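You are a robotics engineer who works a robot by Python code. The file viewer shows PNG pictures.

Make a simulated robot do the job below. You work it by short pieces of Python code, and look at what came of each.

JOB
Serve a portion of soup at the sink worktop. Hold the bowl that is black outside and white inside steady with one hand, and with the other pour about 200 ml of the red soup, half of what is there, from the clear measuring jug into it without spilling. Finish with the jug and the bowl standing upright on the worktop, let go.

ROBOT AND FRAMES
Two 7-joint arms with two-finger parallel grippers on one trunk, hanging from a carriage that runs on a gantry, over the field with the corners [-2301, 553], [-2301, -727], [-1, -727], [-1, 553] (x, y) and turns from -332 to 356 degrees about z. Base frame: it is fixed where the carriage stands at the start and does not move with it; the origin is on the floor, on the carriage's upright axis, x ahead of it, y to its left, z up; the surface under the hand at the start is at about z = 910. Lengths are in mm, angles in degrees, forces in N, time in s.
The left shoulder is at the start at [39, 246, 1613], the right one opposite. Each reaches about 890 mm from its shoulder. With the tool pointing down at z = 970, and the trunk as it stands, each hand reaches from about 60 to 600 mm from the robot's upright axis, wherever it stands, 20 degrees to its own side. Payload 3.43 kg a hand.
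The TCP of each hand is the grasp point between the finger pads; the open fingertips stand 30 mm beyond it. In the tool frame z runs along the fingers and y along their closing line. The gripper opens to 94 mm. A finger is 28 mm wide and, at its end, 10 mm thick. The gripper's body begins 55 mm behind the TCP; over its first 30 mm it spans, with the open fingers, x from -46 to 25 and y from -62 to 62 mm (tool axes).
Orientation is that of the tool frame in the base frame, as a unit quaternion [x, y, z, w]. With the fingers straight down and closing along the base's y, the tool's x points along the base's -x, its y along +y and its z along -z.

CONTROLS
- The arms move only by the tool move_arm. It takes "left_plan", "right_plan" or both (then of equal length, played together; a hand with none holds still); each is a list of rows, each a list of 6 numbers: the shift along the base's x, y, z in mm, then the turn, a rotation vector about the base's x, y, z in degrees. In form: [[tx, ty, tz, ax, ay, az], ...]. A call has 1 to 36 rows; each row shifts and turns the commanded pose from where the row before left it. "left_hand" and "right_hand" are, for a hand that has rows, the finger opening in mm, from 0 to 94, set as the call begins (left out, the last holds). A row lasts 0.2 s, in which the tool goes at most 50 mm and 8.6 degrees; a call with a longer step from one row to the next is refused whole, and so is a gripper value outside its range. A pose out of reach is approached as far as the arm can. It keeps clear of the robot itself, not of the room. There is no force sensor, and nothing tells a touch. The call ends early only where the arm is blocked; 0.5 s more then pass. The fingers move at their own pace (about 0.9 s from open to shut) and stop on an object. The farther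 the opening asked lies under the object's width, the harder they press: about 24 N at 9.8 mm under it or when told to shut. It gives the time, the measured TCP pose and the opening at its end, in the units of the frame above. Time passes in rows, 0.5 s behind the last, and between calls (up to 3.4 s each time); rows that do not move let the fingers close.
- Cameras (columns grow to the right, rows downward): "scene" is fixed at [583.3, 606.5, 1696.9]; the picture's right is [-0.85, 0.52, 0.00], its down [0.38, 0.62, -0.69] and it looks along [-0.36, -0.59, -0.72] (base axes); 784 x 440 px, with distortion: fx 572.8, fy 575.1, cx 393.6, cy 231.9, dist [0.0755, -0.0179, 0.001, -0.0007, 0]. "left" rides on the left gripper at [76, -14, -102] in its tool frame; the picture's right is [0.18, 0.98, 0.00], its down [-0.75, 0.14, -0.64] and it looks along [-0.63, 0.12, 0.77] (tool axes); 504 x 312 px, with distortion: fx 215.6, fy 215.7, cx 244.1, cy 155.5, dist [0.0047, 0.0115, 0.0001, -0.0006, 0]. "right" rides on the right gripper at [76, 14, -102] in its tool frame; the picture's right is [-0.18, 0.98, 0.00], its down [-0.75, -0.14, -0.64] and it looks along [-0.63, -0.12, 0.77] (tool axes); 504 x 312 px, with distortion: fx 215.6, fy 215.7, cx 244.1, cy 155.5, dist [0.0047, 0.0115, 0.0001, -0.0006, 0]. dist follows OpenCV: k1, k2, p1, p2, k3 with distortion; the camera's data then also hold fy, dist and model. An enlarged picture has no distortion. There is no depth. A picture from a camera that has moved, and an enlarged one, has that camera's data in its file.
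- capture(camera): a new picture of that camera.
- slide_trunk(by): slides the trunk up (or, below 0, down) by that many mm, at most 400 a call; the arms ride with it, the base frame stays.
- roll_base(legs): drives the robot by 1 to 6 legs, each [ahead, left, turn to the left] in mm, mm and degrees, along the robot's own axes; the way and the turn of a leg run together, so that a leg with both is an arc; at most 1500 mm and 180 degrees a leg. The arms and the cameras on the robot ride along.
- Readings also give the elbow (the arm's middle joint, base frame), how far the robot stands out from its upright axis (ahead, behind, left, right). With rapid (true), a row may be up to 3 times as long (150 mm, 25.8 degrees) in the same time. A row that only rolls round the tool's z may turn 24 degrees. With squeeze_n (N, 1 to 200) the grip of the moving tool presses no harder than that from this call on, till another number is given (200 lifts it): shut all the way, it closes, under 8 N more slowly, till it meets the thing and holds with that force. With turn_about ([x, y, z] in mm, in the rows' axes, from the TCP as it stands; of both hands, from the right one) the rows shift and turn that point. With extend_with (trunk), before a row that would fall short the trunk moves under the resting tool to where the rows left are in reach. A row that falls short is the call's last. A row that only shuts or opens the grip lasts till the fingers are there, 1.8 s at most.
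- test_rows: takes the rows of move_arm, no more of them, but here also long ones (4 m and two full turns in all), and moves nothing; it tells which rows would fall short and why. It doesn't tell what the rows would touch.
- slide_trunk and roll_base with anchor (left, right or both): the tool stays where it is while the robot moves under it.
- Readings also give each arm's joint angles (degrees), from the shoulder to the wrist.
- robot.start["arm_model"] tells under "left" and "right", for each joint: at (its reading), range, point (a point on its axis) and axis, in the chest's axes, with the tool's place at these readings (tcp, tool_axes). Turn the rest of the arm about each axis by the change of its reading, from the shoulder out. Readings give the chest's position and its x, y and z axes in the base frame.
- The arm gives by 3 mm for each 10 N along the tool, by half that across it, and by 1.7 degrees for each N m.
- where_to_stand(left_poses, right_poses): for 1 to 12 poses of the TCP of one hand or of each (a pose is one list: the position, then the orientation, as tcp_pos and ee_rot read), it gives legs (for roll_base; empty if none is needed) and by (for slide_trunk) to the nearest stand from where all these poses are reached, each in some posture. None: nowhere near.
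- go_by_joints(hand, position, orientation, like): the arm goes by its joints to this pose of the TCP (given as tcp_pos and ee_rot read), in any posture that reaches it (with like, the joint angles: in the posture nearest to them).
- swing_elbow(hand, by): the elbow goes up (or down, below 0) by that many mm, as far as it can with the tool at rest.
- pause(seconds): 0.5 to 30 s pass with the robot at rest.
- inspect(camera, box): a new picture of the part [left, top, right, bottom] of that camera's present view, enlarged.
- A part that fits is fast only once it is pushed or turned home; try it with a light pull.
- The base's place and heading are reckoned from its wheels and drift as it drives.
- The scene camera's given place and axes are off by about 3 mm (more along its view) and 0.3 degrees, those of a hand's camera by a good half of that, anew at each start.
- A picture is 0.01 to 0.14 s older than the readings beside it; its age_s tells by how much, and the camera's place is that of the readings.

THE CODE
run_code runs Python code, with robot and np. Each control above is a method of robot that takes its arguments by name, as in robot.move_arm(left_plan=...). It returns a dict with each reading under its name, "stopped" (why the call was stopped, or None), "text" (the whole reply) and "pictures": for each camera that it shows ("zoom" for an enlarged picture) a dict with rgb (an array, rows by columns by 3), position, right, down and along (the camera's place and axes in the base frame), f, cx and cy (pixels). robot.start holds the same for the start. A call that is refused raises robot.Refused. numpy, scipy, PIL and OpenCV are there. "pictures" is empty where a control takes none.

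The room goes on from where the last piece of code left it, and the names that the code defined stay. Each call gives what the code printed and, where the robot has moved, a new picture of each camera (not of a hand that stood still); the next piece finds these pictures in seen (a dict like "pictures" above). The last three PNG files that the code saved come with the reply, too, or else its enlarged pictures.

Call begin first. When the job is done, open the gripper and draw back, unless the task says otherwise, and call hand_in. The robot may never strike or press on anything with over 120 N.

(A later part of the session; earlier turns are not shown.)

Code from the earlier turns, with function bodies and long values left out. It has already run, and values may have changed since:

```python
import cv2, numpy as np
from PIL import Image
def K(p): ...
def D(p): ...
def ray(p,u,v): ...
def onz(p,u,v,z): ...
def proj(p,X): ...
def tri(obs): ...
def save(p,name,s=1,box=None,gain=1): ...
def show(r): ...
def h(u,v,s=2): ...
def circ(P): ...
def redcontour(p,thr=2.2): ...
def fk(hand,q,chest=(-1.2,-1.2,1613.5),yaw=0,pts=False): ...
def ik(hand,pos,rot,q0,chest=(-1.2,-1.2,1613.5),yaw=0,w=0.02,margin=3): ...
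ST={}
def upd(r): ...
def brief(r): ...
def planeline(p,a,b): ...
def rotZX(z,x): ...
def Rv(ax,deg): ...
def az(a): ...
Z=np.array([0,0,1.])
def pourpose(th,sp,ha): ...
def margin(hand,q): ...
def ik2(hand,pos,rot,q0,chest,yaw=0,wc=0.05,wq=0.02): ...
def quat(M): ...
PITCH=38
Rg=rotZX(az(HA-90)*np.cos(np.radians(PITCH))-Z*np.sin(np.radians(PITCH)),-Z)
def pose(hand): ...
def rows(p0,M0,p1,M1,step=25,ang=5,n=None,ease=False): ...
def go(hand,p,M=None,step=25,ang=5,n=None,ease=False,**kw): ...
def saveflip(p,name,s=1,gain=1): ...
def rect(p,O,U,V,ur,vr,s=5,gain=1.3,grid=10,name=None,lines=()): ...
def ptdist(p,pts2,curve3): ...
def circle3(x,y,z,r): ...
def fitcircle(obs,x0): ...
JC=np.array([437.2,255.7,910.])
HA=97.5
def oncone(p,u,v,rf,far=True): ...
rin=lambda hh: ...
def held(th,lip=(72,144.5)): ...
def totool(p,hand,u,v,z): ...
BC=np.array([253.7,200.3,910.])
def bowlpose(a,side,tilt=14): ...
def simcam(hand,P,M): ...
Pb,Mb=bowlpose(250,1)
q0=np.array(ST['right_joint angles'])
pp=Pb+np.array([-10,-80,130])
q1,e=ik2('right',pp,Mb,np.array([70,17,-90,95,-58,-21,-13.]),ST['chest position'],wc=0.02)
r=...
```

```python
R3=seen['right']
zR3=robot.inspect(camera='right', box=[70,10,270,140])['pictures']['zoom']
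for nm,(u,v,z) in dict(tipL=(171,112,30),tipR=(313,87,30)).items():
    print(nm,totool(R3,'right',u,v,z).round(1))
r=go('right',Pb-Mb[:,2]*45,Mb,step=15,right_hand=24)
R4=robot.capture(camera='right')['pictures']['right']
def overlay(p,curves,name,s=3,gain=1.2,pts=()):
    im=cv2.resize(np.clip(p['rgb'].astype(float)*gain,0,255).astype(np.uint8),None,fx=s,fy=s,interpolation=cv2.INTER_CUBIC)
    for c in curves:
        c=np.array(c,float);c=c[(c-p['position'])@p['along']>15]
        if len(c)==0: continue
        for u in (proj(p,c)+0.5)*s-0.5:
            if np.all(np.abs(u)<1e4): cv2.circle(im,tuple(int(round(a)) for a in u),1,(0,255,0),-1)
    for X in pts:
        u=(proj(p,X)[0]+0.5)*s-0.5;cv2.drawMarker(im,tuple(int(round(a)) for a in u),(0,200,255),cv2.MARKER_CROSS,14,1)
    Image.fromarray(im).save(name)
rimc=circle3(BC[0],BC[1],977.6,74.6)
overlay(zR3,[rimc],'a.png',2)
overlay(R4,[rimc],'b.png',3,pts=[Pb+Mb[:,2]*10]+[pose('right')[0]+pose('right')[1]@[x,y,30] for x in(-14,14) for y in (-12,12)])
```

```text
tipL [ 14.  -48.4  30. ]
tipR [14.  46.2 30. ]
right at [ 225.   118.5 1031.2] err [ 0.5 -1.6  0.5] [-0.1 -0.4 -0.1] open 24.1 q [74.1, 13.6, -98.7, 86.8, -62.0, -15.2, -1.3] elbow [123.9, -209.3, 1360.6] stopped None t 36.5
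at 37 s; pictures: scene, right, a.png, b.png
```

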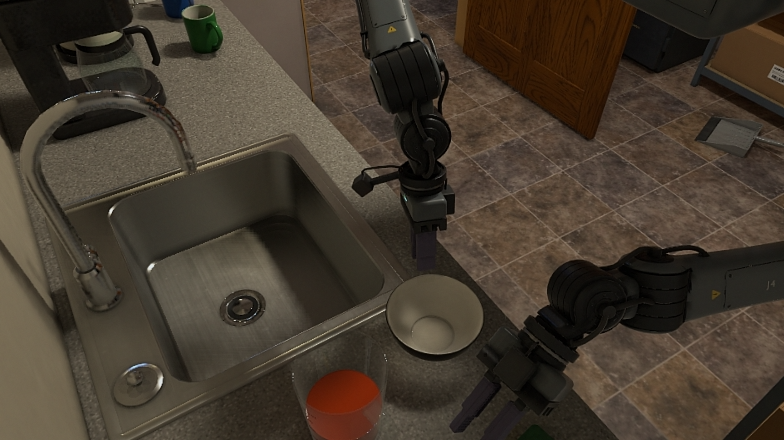

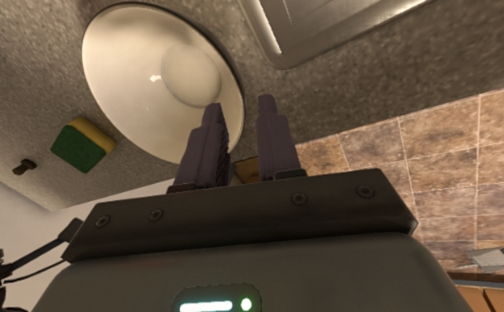

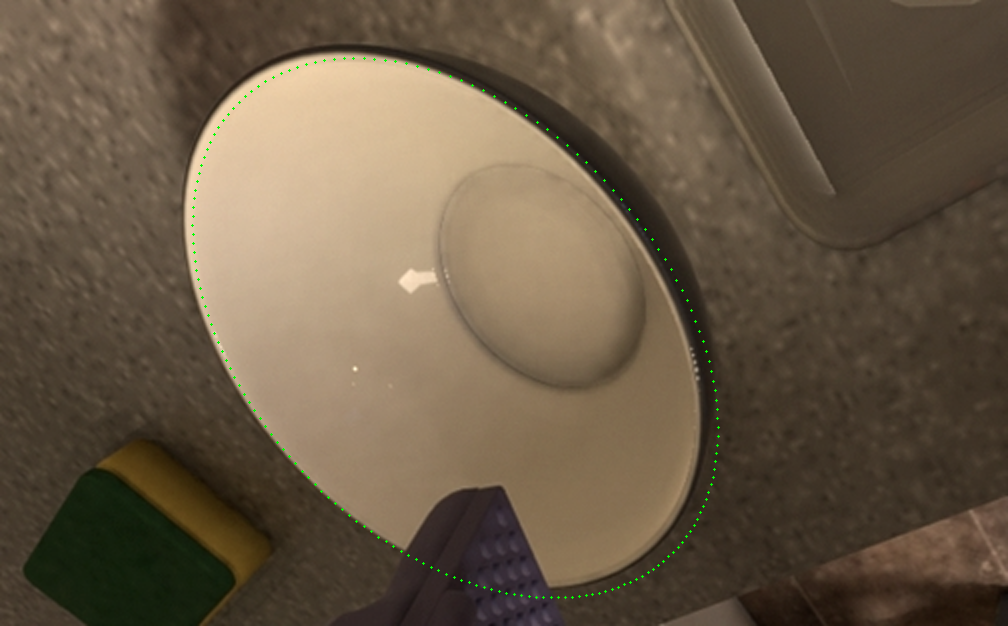

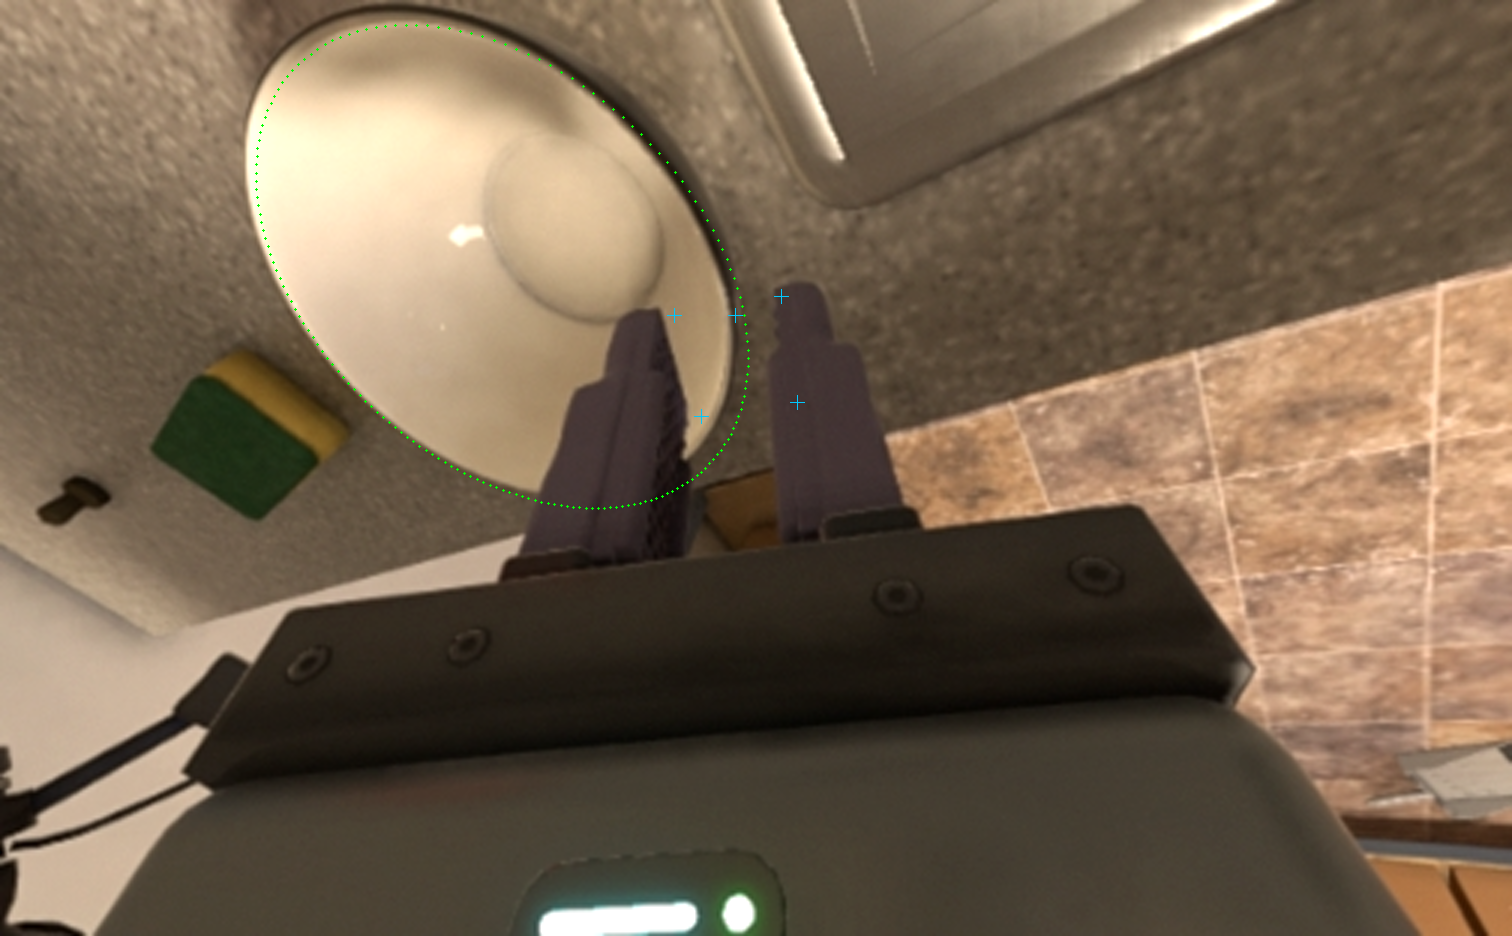

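```python
r=go('right',Pb,Mb,step=8)
R5=robot.capture(camera='right')['pictures']['right']
zR5=robot.inspect(camera='right', box=[180,50,320,190])['pictures']['zoom']
P,M=pose('right')
overlay(zR5,[rimc],'a.png',2.5,gain=1.5,pts=[P+M@[0,0,10]]+[P+M@[x,y,30] for x in(-14,14) for y in (-12,12)])
zS2=robot.inspect(camera='scene', box=[370,245,500,365])['pictures']['zoom'];save(zS2,'b.png',1.5,gain=1.6)
```

```text
right at [227.3 131.4 986.7] err [-0.9  1.1 -0.3] [ 0.3  0.2 -0. ] open 24.1 q [70.1, 10.2, -100.9, 79.1, -57.3, -15.3, -5.9] elbow [120.5, -185.8, 1336.7] stopped None t 38.2
at 38 s; pictures: scene, right, a.png, b.png
```

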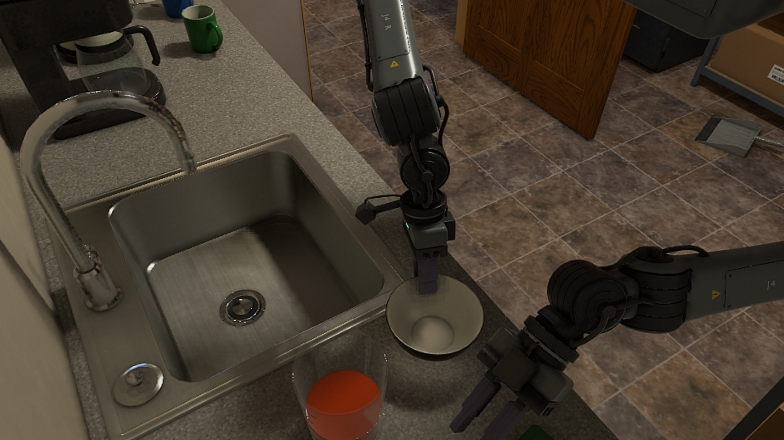

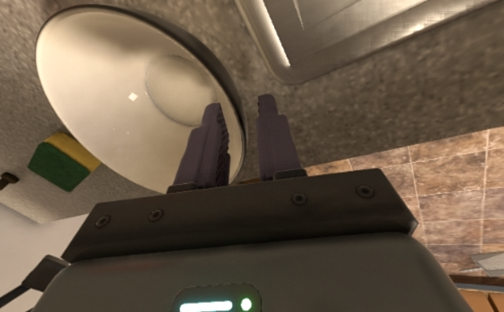

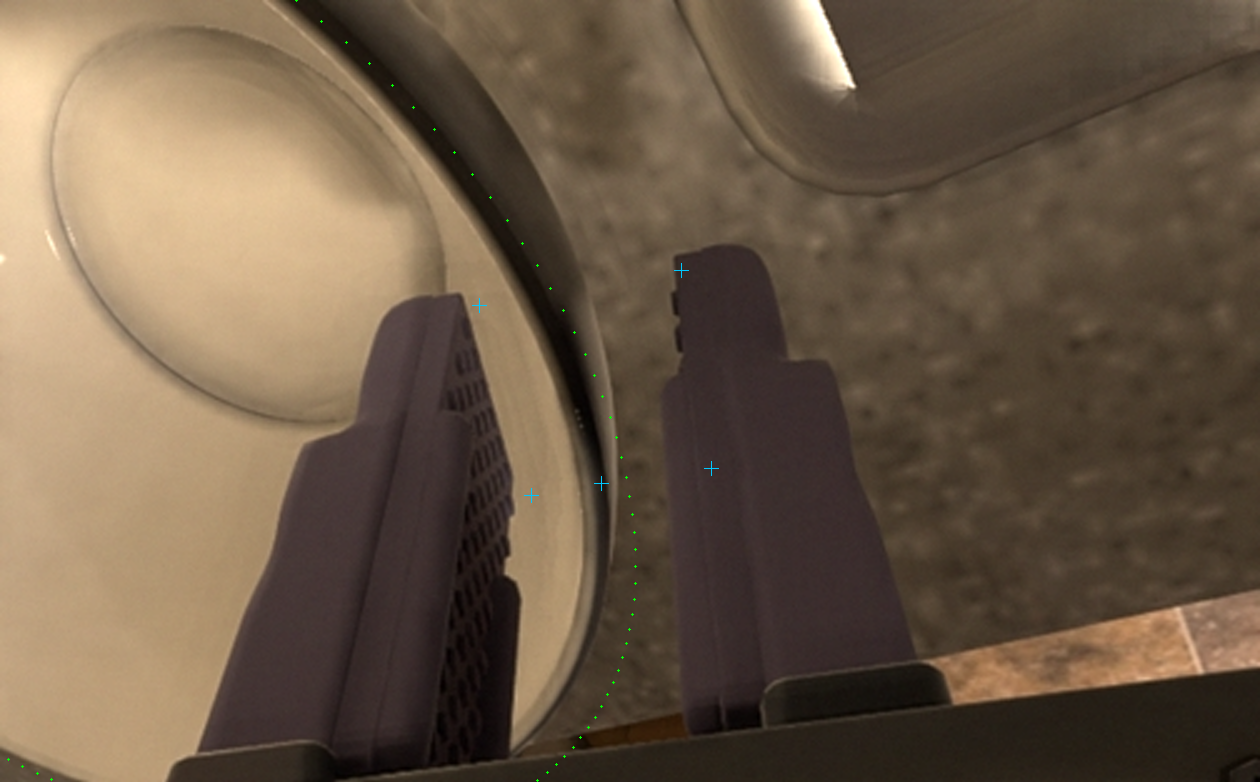

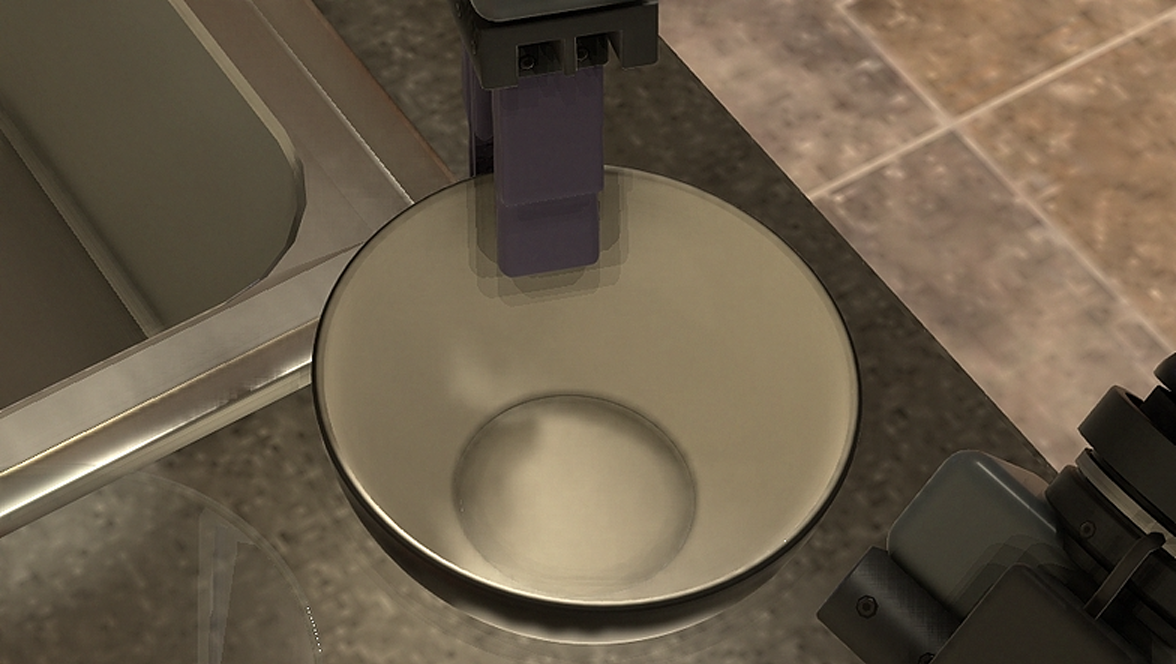

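```python
r=upd(robot.move_arm(right_plan=[[0]*6]*4,right_hand=0,squeeze_n=16));brief(r)
zS3=robot.inspect(camera='scene', box=[370,245,500,365])['pictures']['zoom'];save(zS3,'b.png',1.5,gain=1.6)
R6=robot.capture(camera='right')['pictures']['right']
im=np.dstack([zS2['rgb'][...,1],zS3['rgb'][...,1],zS3['rgb'][...,1]]);save({'rgb':im},'a.png',1.5,gain=1.6)
im=np.dstack([R5['rgb'][...,1],R6['rgb'][...,1],R6['rgb'][...,1]]);save({'rgb':im},'c.png',2.5,gain=1.2)
```

```text
stopped : None | time_s : 39.7 | left_tcp_pos : [331.0, 398.1, 1050.6] | left_ee_rot : [-0.06, 0.897, 0.032, 0.438] | left_opening : 25.9 | left_joint angles : [1.3, 31.8, -18.4, 104.7, 1.4, -51.3, 39.5] | left_elbow : [-160.1, 506.7, 1164.5] | right_tcp_pos : [227.0, 131.1, 986.8] | right_ee_rot : [0.977, -0.175, 0.019, -0.12] | right_opening : 11.6 | right_joint angles : [70.1, 10.1, -100.9, 79.2, -57.4, -15.5, -5.7] | right_elbow : [120.5, -185.8, 1336.7] | right joints allow a turn about the tool's z of : [230.0, -200.0] | trunk travel left (down, up) : [-606.0, 175.0] | robot x, y, heading : [-234.5, 90.6, -0.1] | stands out : [599.0, 94.0, 496.0, 348.0] | chest position : [-235.8, 89.7, 1457.7] |
at 40 s; pictures: scene, right, b.png, a.png, c.png
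```

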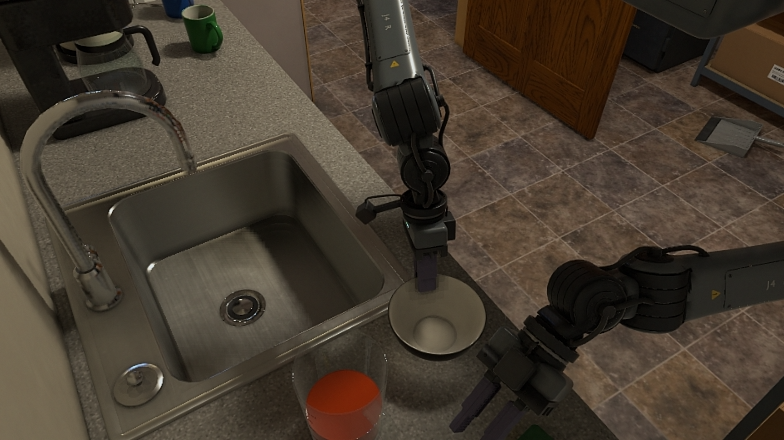

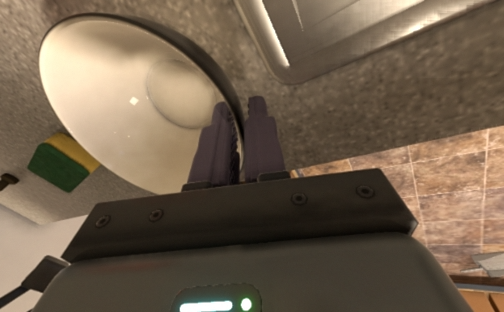

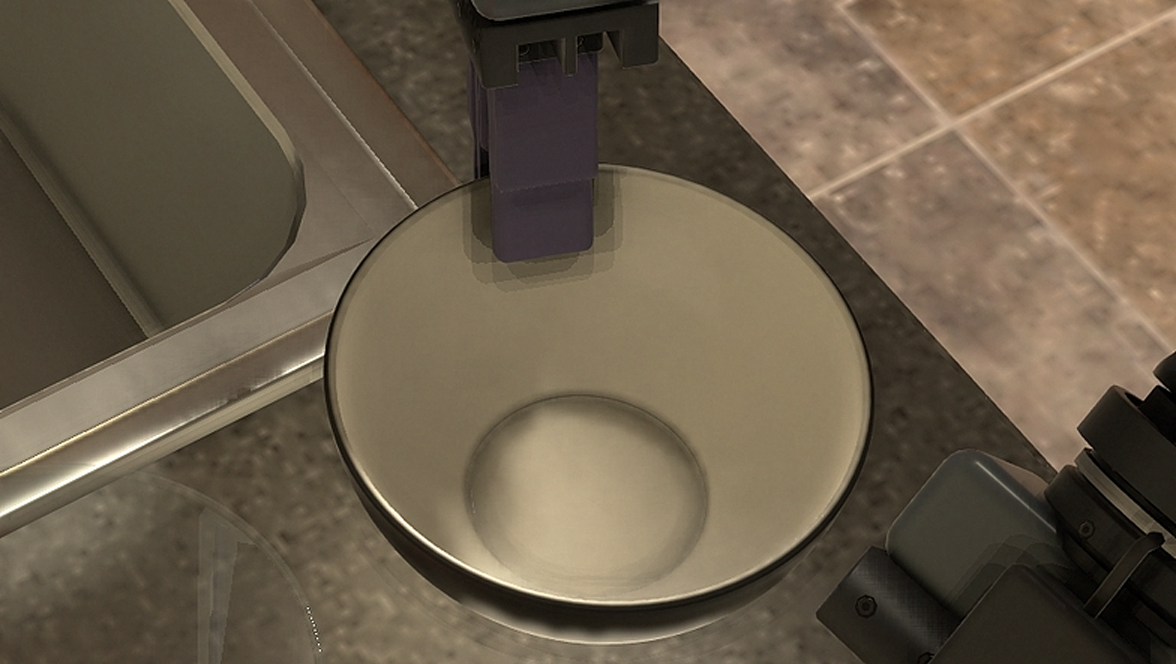

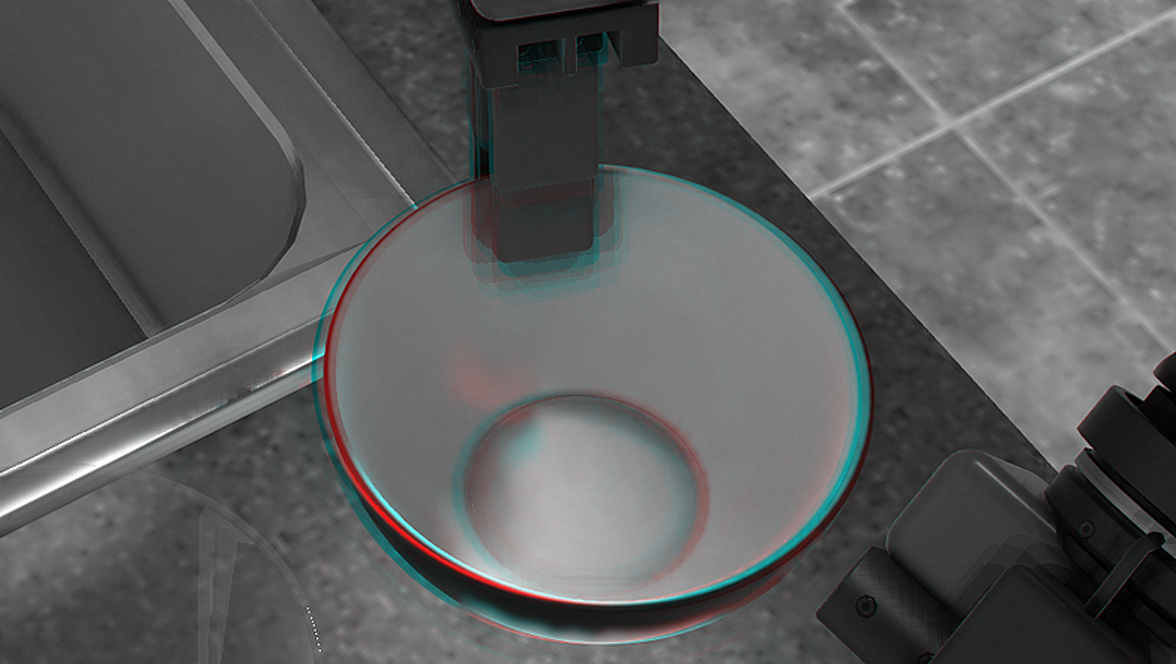

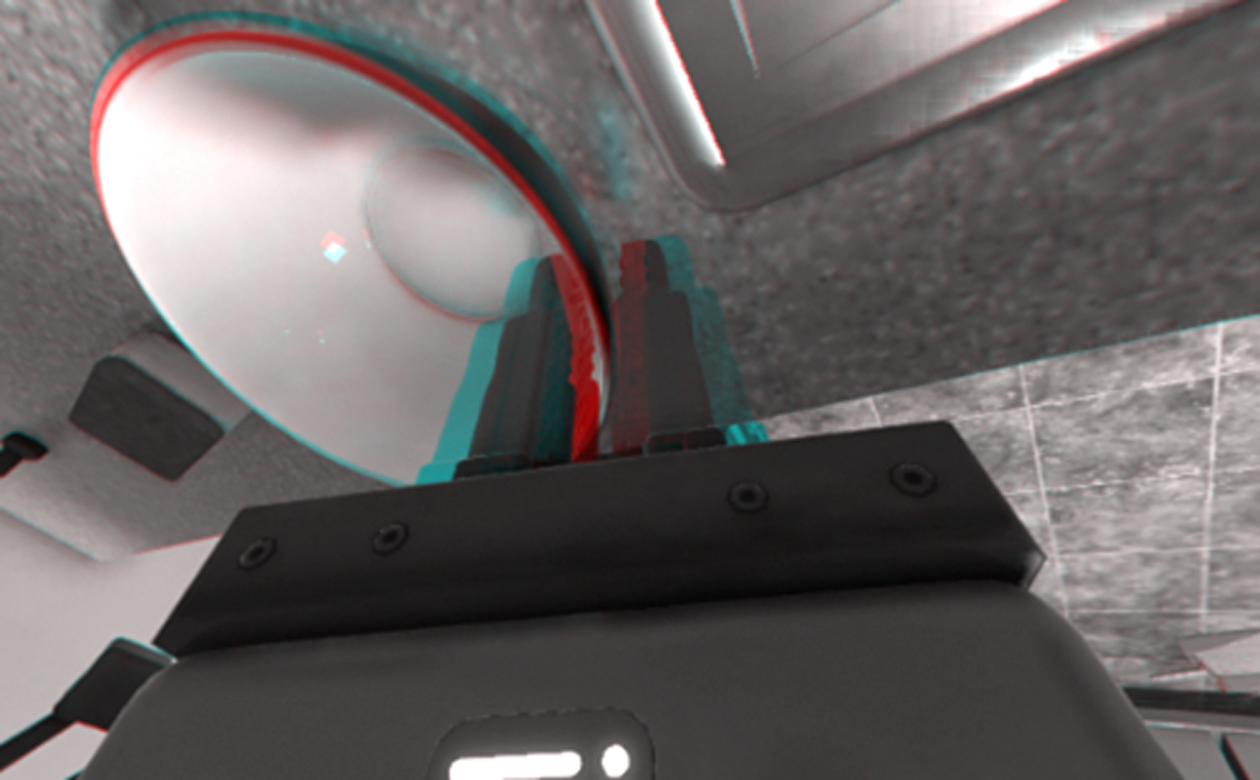

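```python
r=upd(robot.pause(seconds=1.5));print(r['right_opening'],r['right_tcp_pos'],r['right_ee_rot'])
zR6=robot.inspect(camera='right', box=[180,50,320,190])['pictures']['zoom'];save(zR6,'a.png',2.5,gain=2.2)
zS4=robot.inspect(camera='scene', box=[370,245,500,365])['pictures']['zoom']
im=np.dstack([zS3['rgb'][...,1],zS4['rgb'][...,1],zS4['rgb'][...,1]]);save({'rgb':im},'b.png',1.2,gain=1.6)
```

```text
11.6 [227.0, 131.2, 986.8] [0.977, -0.175, 0.02, -0.12]
at 41 s; pictures: scene, a.png, b.png
```

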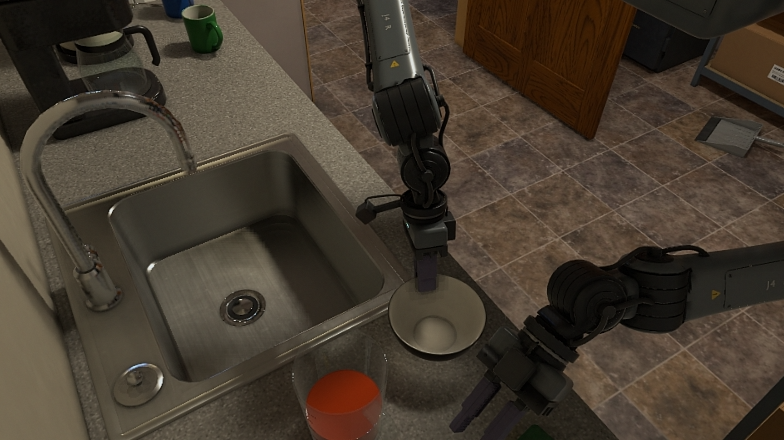

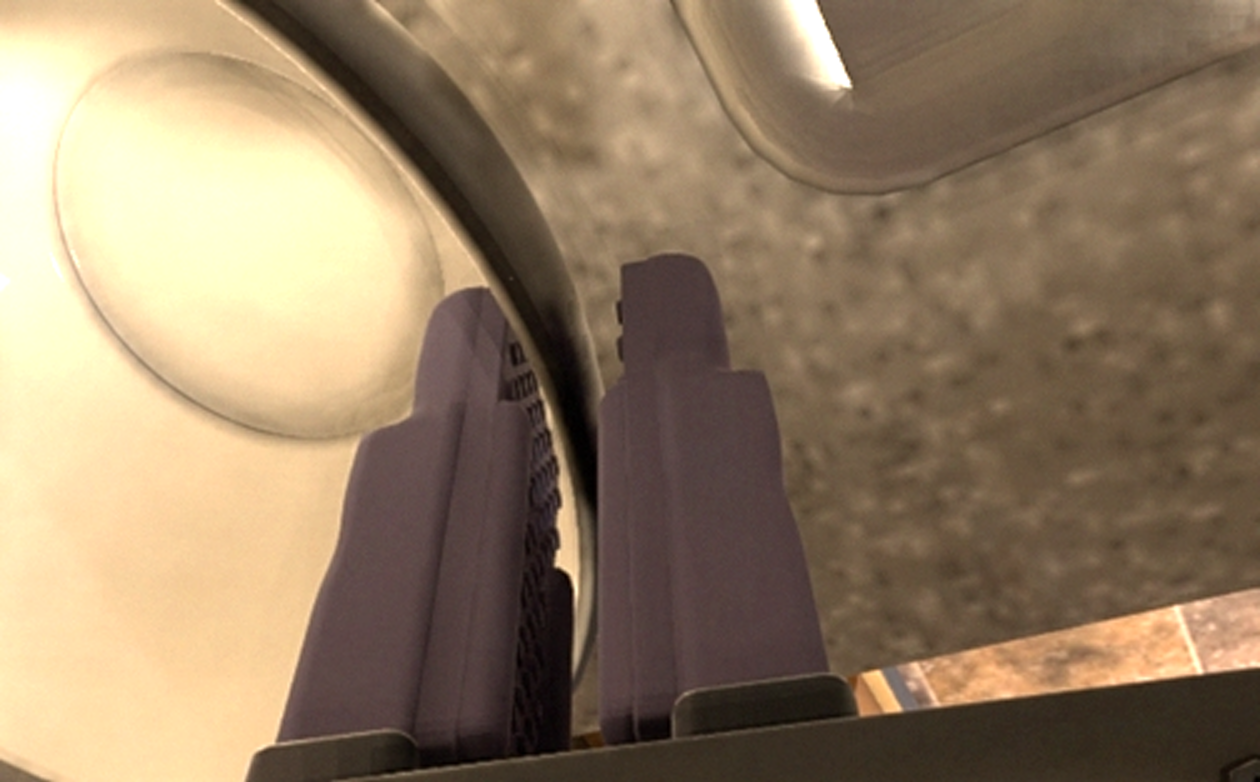

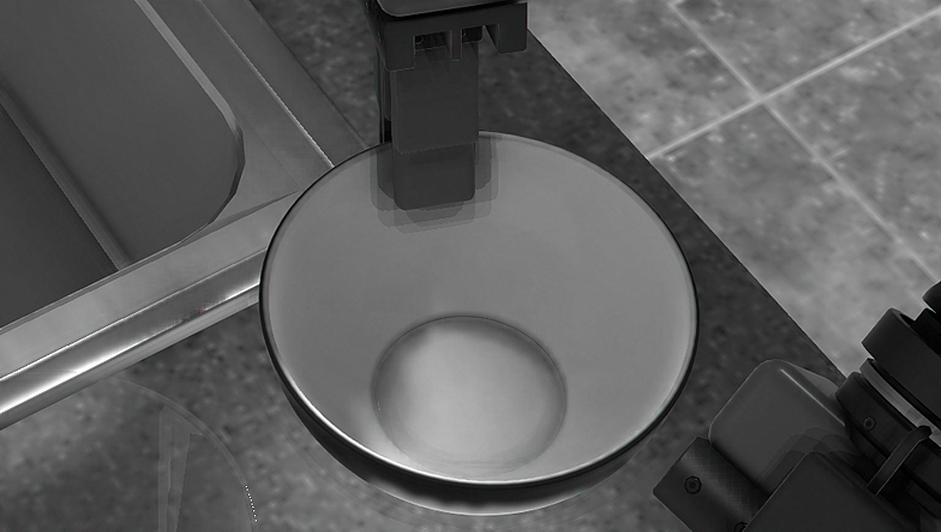

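```python
Rg0=rotZX(az(HA-90)*np.cos(np.radians(PITCH))-Z*np.sin(np.radians(PITCH)),-Z)
Rg=Rv(az(HA-90),-1.7)@Rg0
Hc=JC+az(HA)*(95.9-2)+Z*93
Pg=Hc-Rg[:,2]*11
print(Hc,Pg)
r=go('left',Pg-Rg[:,2]*75,Rg,step=15,left_hand=26)
r=go('left',Pg-Rg[:,2]*42,Rg,step=10)
zB5=robot.inspect(camera='left', box=[150,40,350,200])['pictures']['zoom']
P,M=pose('left')
bar=[JC+az(HA)*(95.9+(hh-90)*0.03)+Z*hh for hh in range(30,118,3)]
overlay(zB5,[bar],'a.png',2.5,gain=1.7,pts=[P+M@[x,y,30] for x in(-14,14) for y in (-13,13)]+[Hc])
print(r['right_tcp_pos'],r['right_opening'])
```

```text
[ 424.94359055  348.79667248 1003.        ] [ 416.32340546  347.86444521 1009.76929548]
left at [ 356.5  343.2 1054.2] err [-1.   1.7 -1.7] [0.4 0.  0.2] open 25.9 q [8.4, 26.5, -25.8, 100.9, 8.1, -54.4, 35.8] elbow [-123.6, 474.3, 1154.3] stopped None t 43.2
left at [ 383.6  345.4 1036.6] err [0.2 1.1 1. ] [-0.3 -0.1  0.1] open 25.9 q [11.6, 24.0, -25.3, 93.5, 5.9, -50.3, 36.3] elbow [-102.6, 461.3, 1155.1] stopped None t 44.3
[226.9, 131.4, 986.8] 11.6
at 44 s; pictures: scene, left, a.png
```

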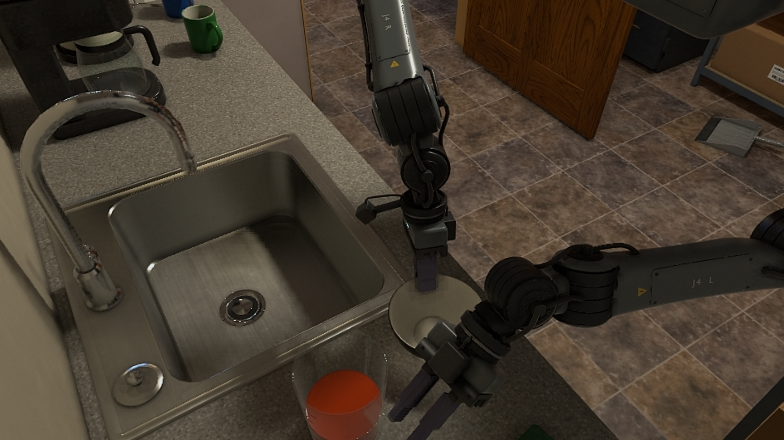

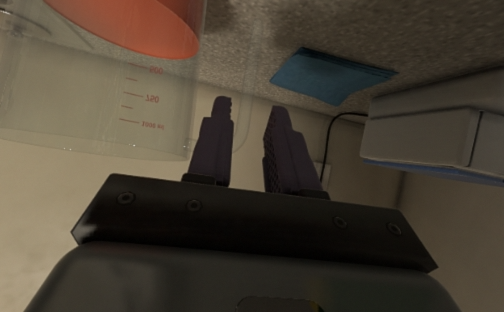

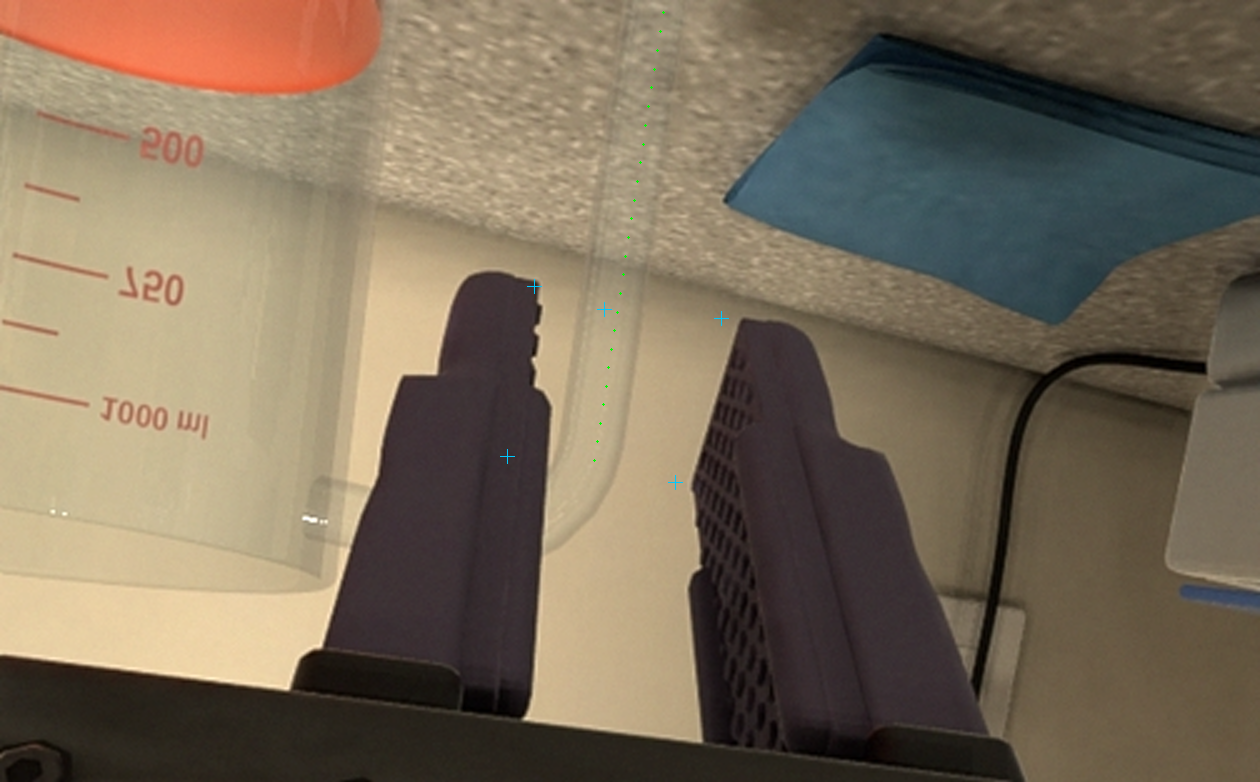

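```python
Hc=Hc-az(HA)*0.8;Pg=Hc-Rg[:,2]*11
r=go('left',Pg,Rg,step=6)
B6=robot.capture(camera='left')['pictures']['left']
zB6=robot.inspect(camera='left', box=[120,0,350,200])['pictures']['zoom']
P,M=pose('left')
overlay(zB6,[bar],'a.png',2.5,gain=1.7,pts=[P+M@[x,y,30] for x in(-14,14) for y in (-13,13)]+[Hc])
zS5=robot.inspect(camera='scene', box=[280,320,480,440])['pictures']['zoom'];save(zS5,'b.png',1.7,gain=2.2)
```

```text
left at [ 415.4  346.1 1009.3] err [-1.  -1.  -0.5] [-0.4 -0.1 -0.3] open 25.9 q [16.5, 20.9, -26.0, 82.5, 4.6, -44.4, 35.8] elbow [-78.4, 444.8, 1157.4] stopped None t 46.2
at 46 s; pictures: scene, left, a.png, b.png
```

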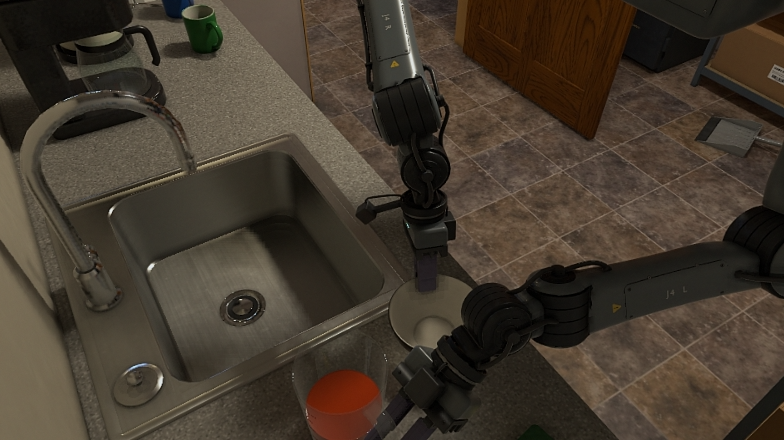

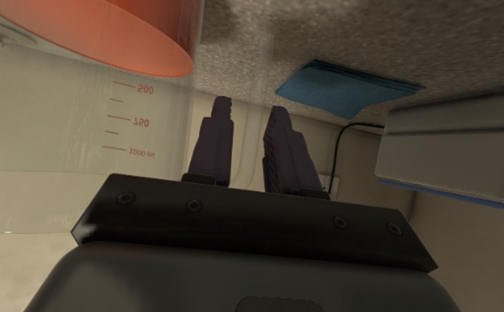

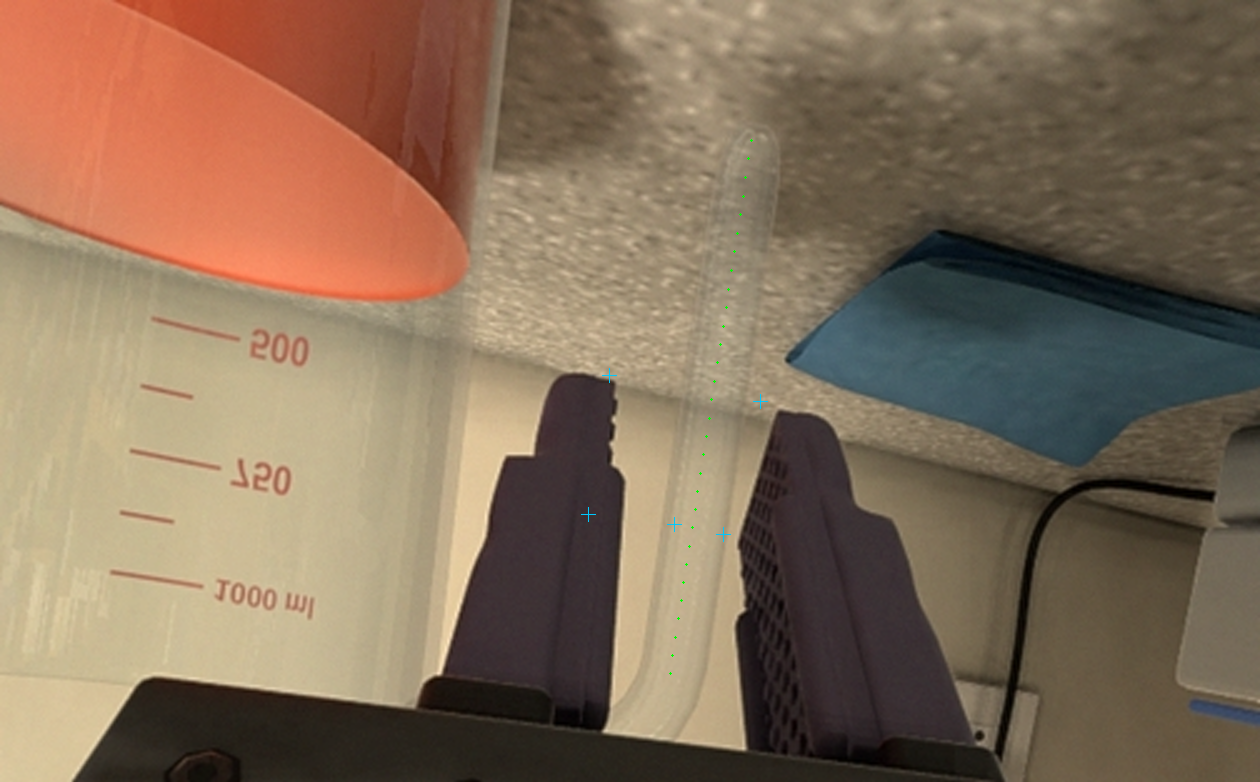

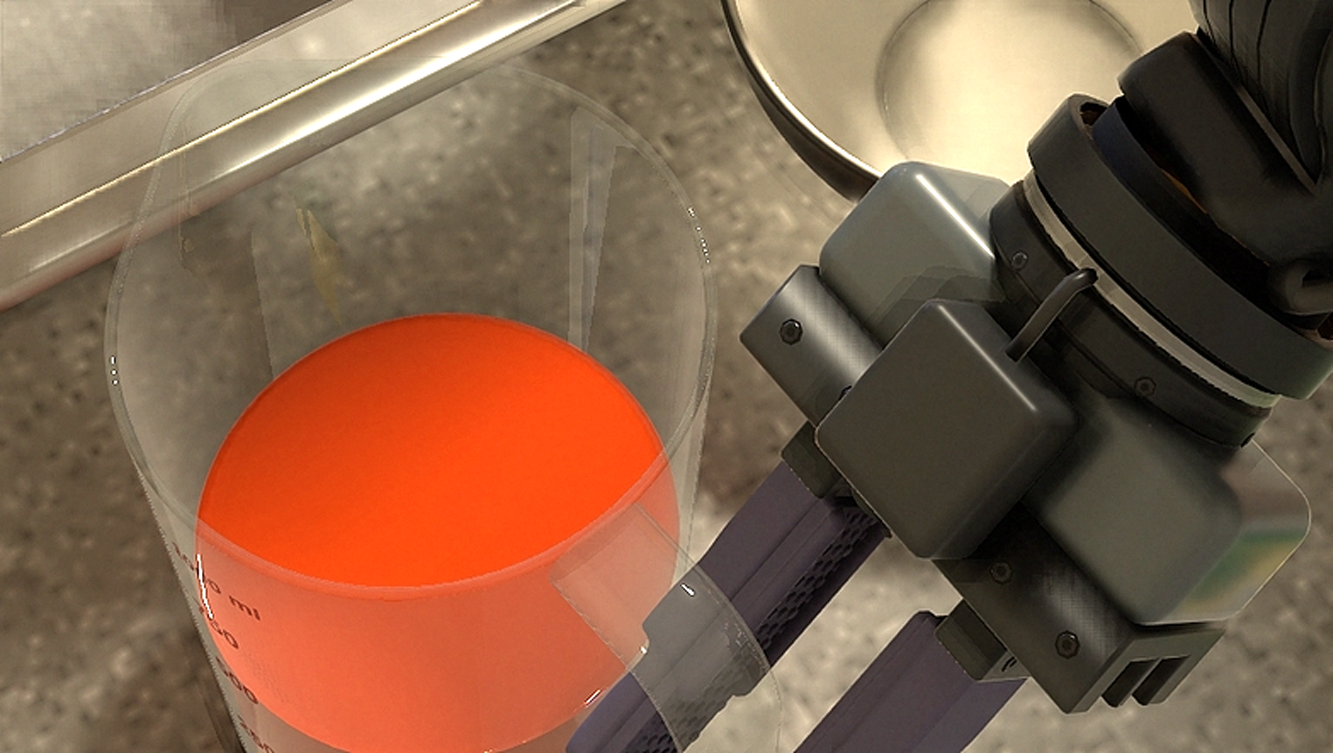

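```python
r=upd(robot.move_arm(left_plan=[[0,0.8,0,0,0,0]]+[[0]*6]*5,left_hand=0,squeeze_n=200));brief(r)
B7=robot.capture(camera='left')['pictures']['left']
zB7=robot.inspect(camera='left', box=[120,0,350,200])['pictures']['zoom']
im=np.dstack([zB6['rgb'][...,1],zB7['rgb'][...,1],zB7['rgb'][...,1]]);save({'rgb':im},'a.png',2.5,gain=1.7)
zS6=robot.inspect(camera='scene', box=[280,320,480,440])['pictures']['zoom']
im=np.dstack([zS5['rgb'][...,1],zS6['rgb'][...,1],zS6['rgb'][...,1]]);save({'rgb':im},'b.png',1.5,gain=2)
G0=pose('left')
```

```text
stopped : None | time_s : 48.4 | left_tcp_pos : [416.0, 347.0, 1009.8] | left_ee_rot : [-0.061, 0.898, 0.013, 0.436] | left_opening : 13.6 | left_joint angles : [16.6, 21.0, -25.8, 82.4, 4.2, -44.8, 35.7] | left_elbow : [-78.4, 444.8, 1157.4] | right_tcp_pos : [226.8, 131.4, 986.8] | right_ee_rot : [0.977, -0.174, 0.019, -0.12] | right_opening : 11.6 | right_joint angles : [70.1, 10.1, -100.9, 79.2, -57.4, -15.4, -5.7] | right_elbow : [120.5, -185.8, 1336.7] | left joints allow a turn about the tool's z of : [320.0, -100.0] | trunk travel left (down, up) : [-606.0, 175.0] | robot x, y, heading : [-234.5, 90.6, -0.1] | stands out : [684.0, 94.0, 432.0, 348.0] | chest position : [-235.9, 89.8, 1457.7] |
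at 48 s; pictures: scene, left, a.png, b.png
```

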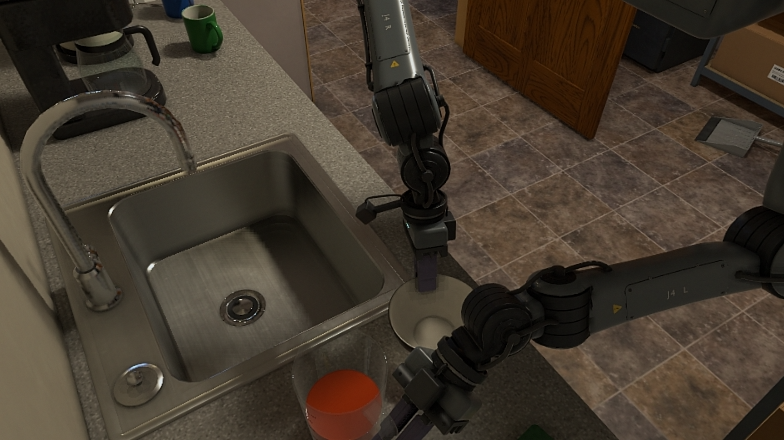

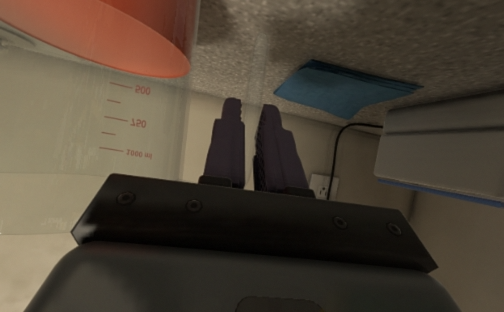

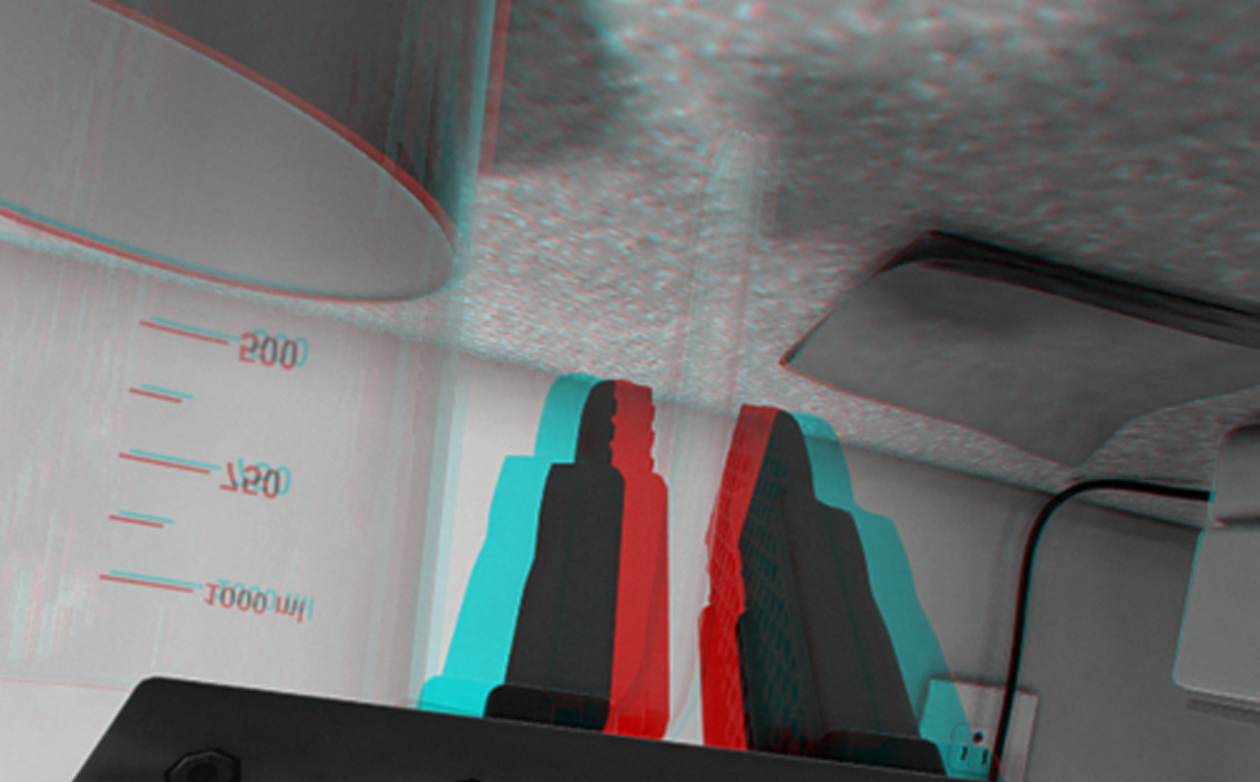

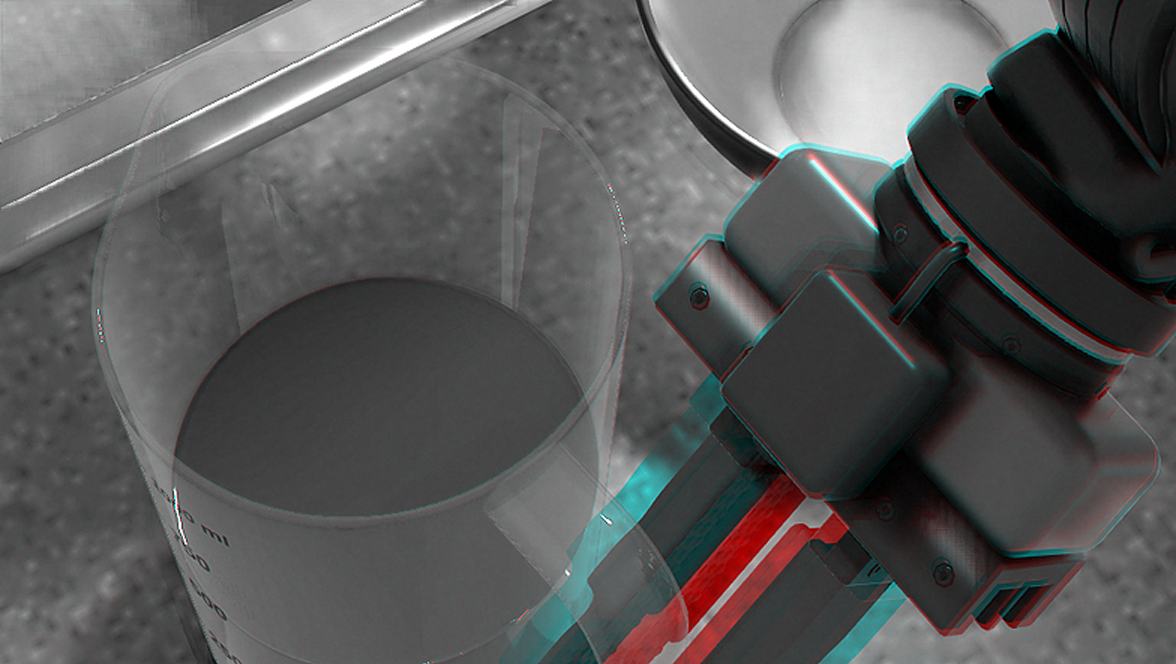

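```python
r=go('left',G0[0]+Z*20,G0[1],n=8,ease=True)
zB8=robot.inspect(camera='left', box=[120,0,350,200])['pictures']['zoom']
r=upd(robot.pause(seconds=2));print(r['left_opening'],r['left_tcp_pos'],r['left_ee_rot'])
zB9=robot.inspect(camera='left', box=[120,0,350,200])['pictures']['zoom']
im=np.dstack([zB7['rgb'][...,1],zB8['rgb'][...,1],zB8['rgb'][...,1]]);save({'rgb':im},'a.png',2.5,gain=1.7)
im=np.dstack([zB8['rgb'][...,1],zB9['rgb'][...,1],zB9['rgb'][...,1]]);save({'rgb':im},'b.png',2.5,gain=1.7)
```

```text
left at [ 415.8  343.9 1029.1] err [-0.2 -3.1 -0.7] [0.3 0.  0.1] open 13.9 q [16.9, 22.0, -25.8, 86.1, 3.4, -48.3, 36.5] elbow [-73.6, 451.8, 1156.8] stopped None t 51.2
13.9 [415.7, 344.4, 1029.6] [-0.062, 0.897, 0.015, 0.437]
at 53 s; pictures: scene, left, a.png, b.png
```

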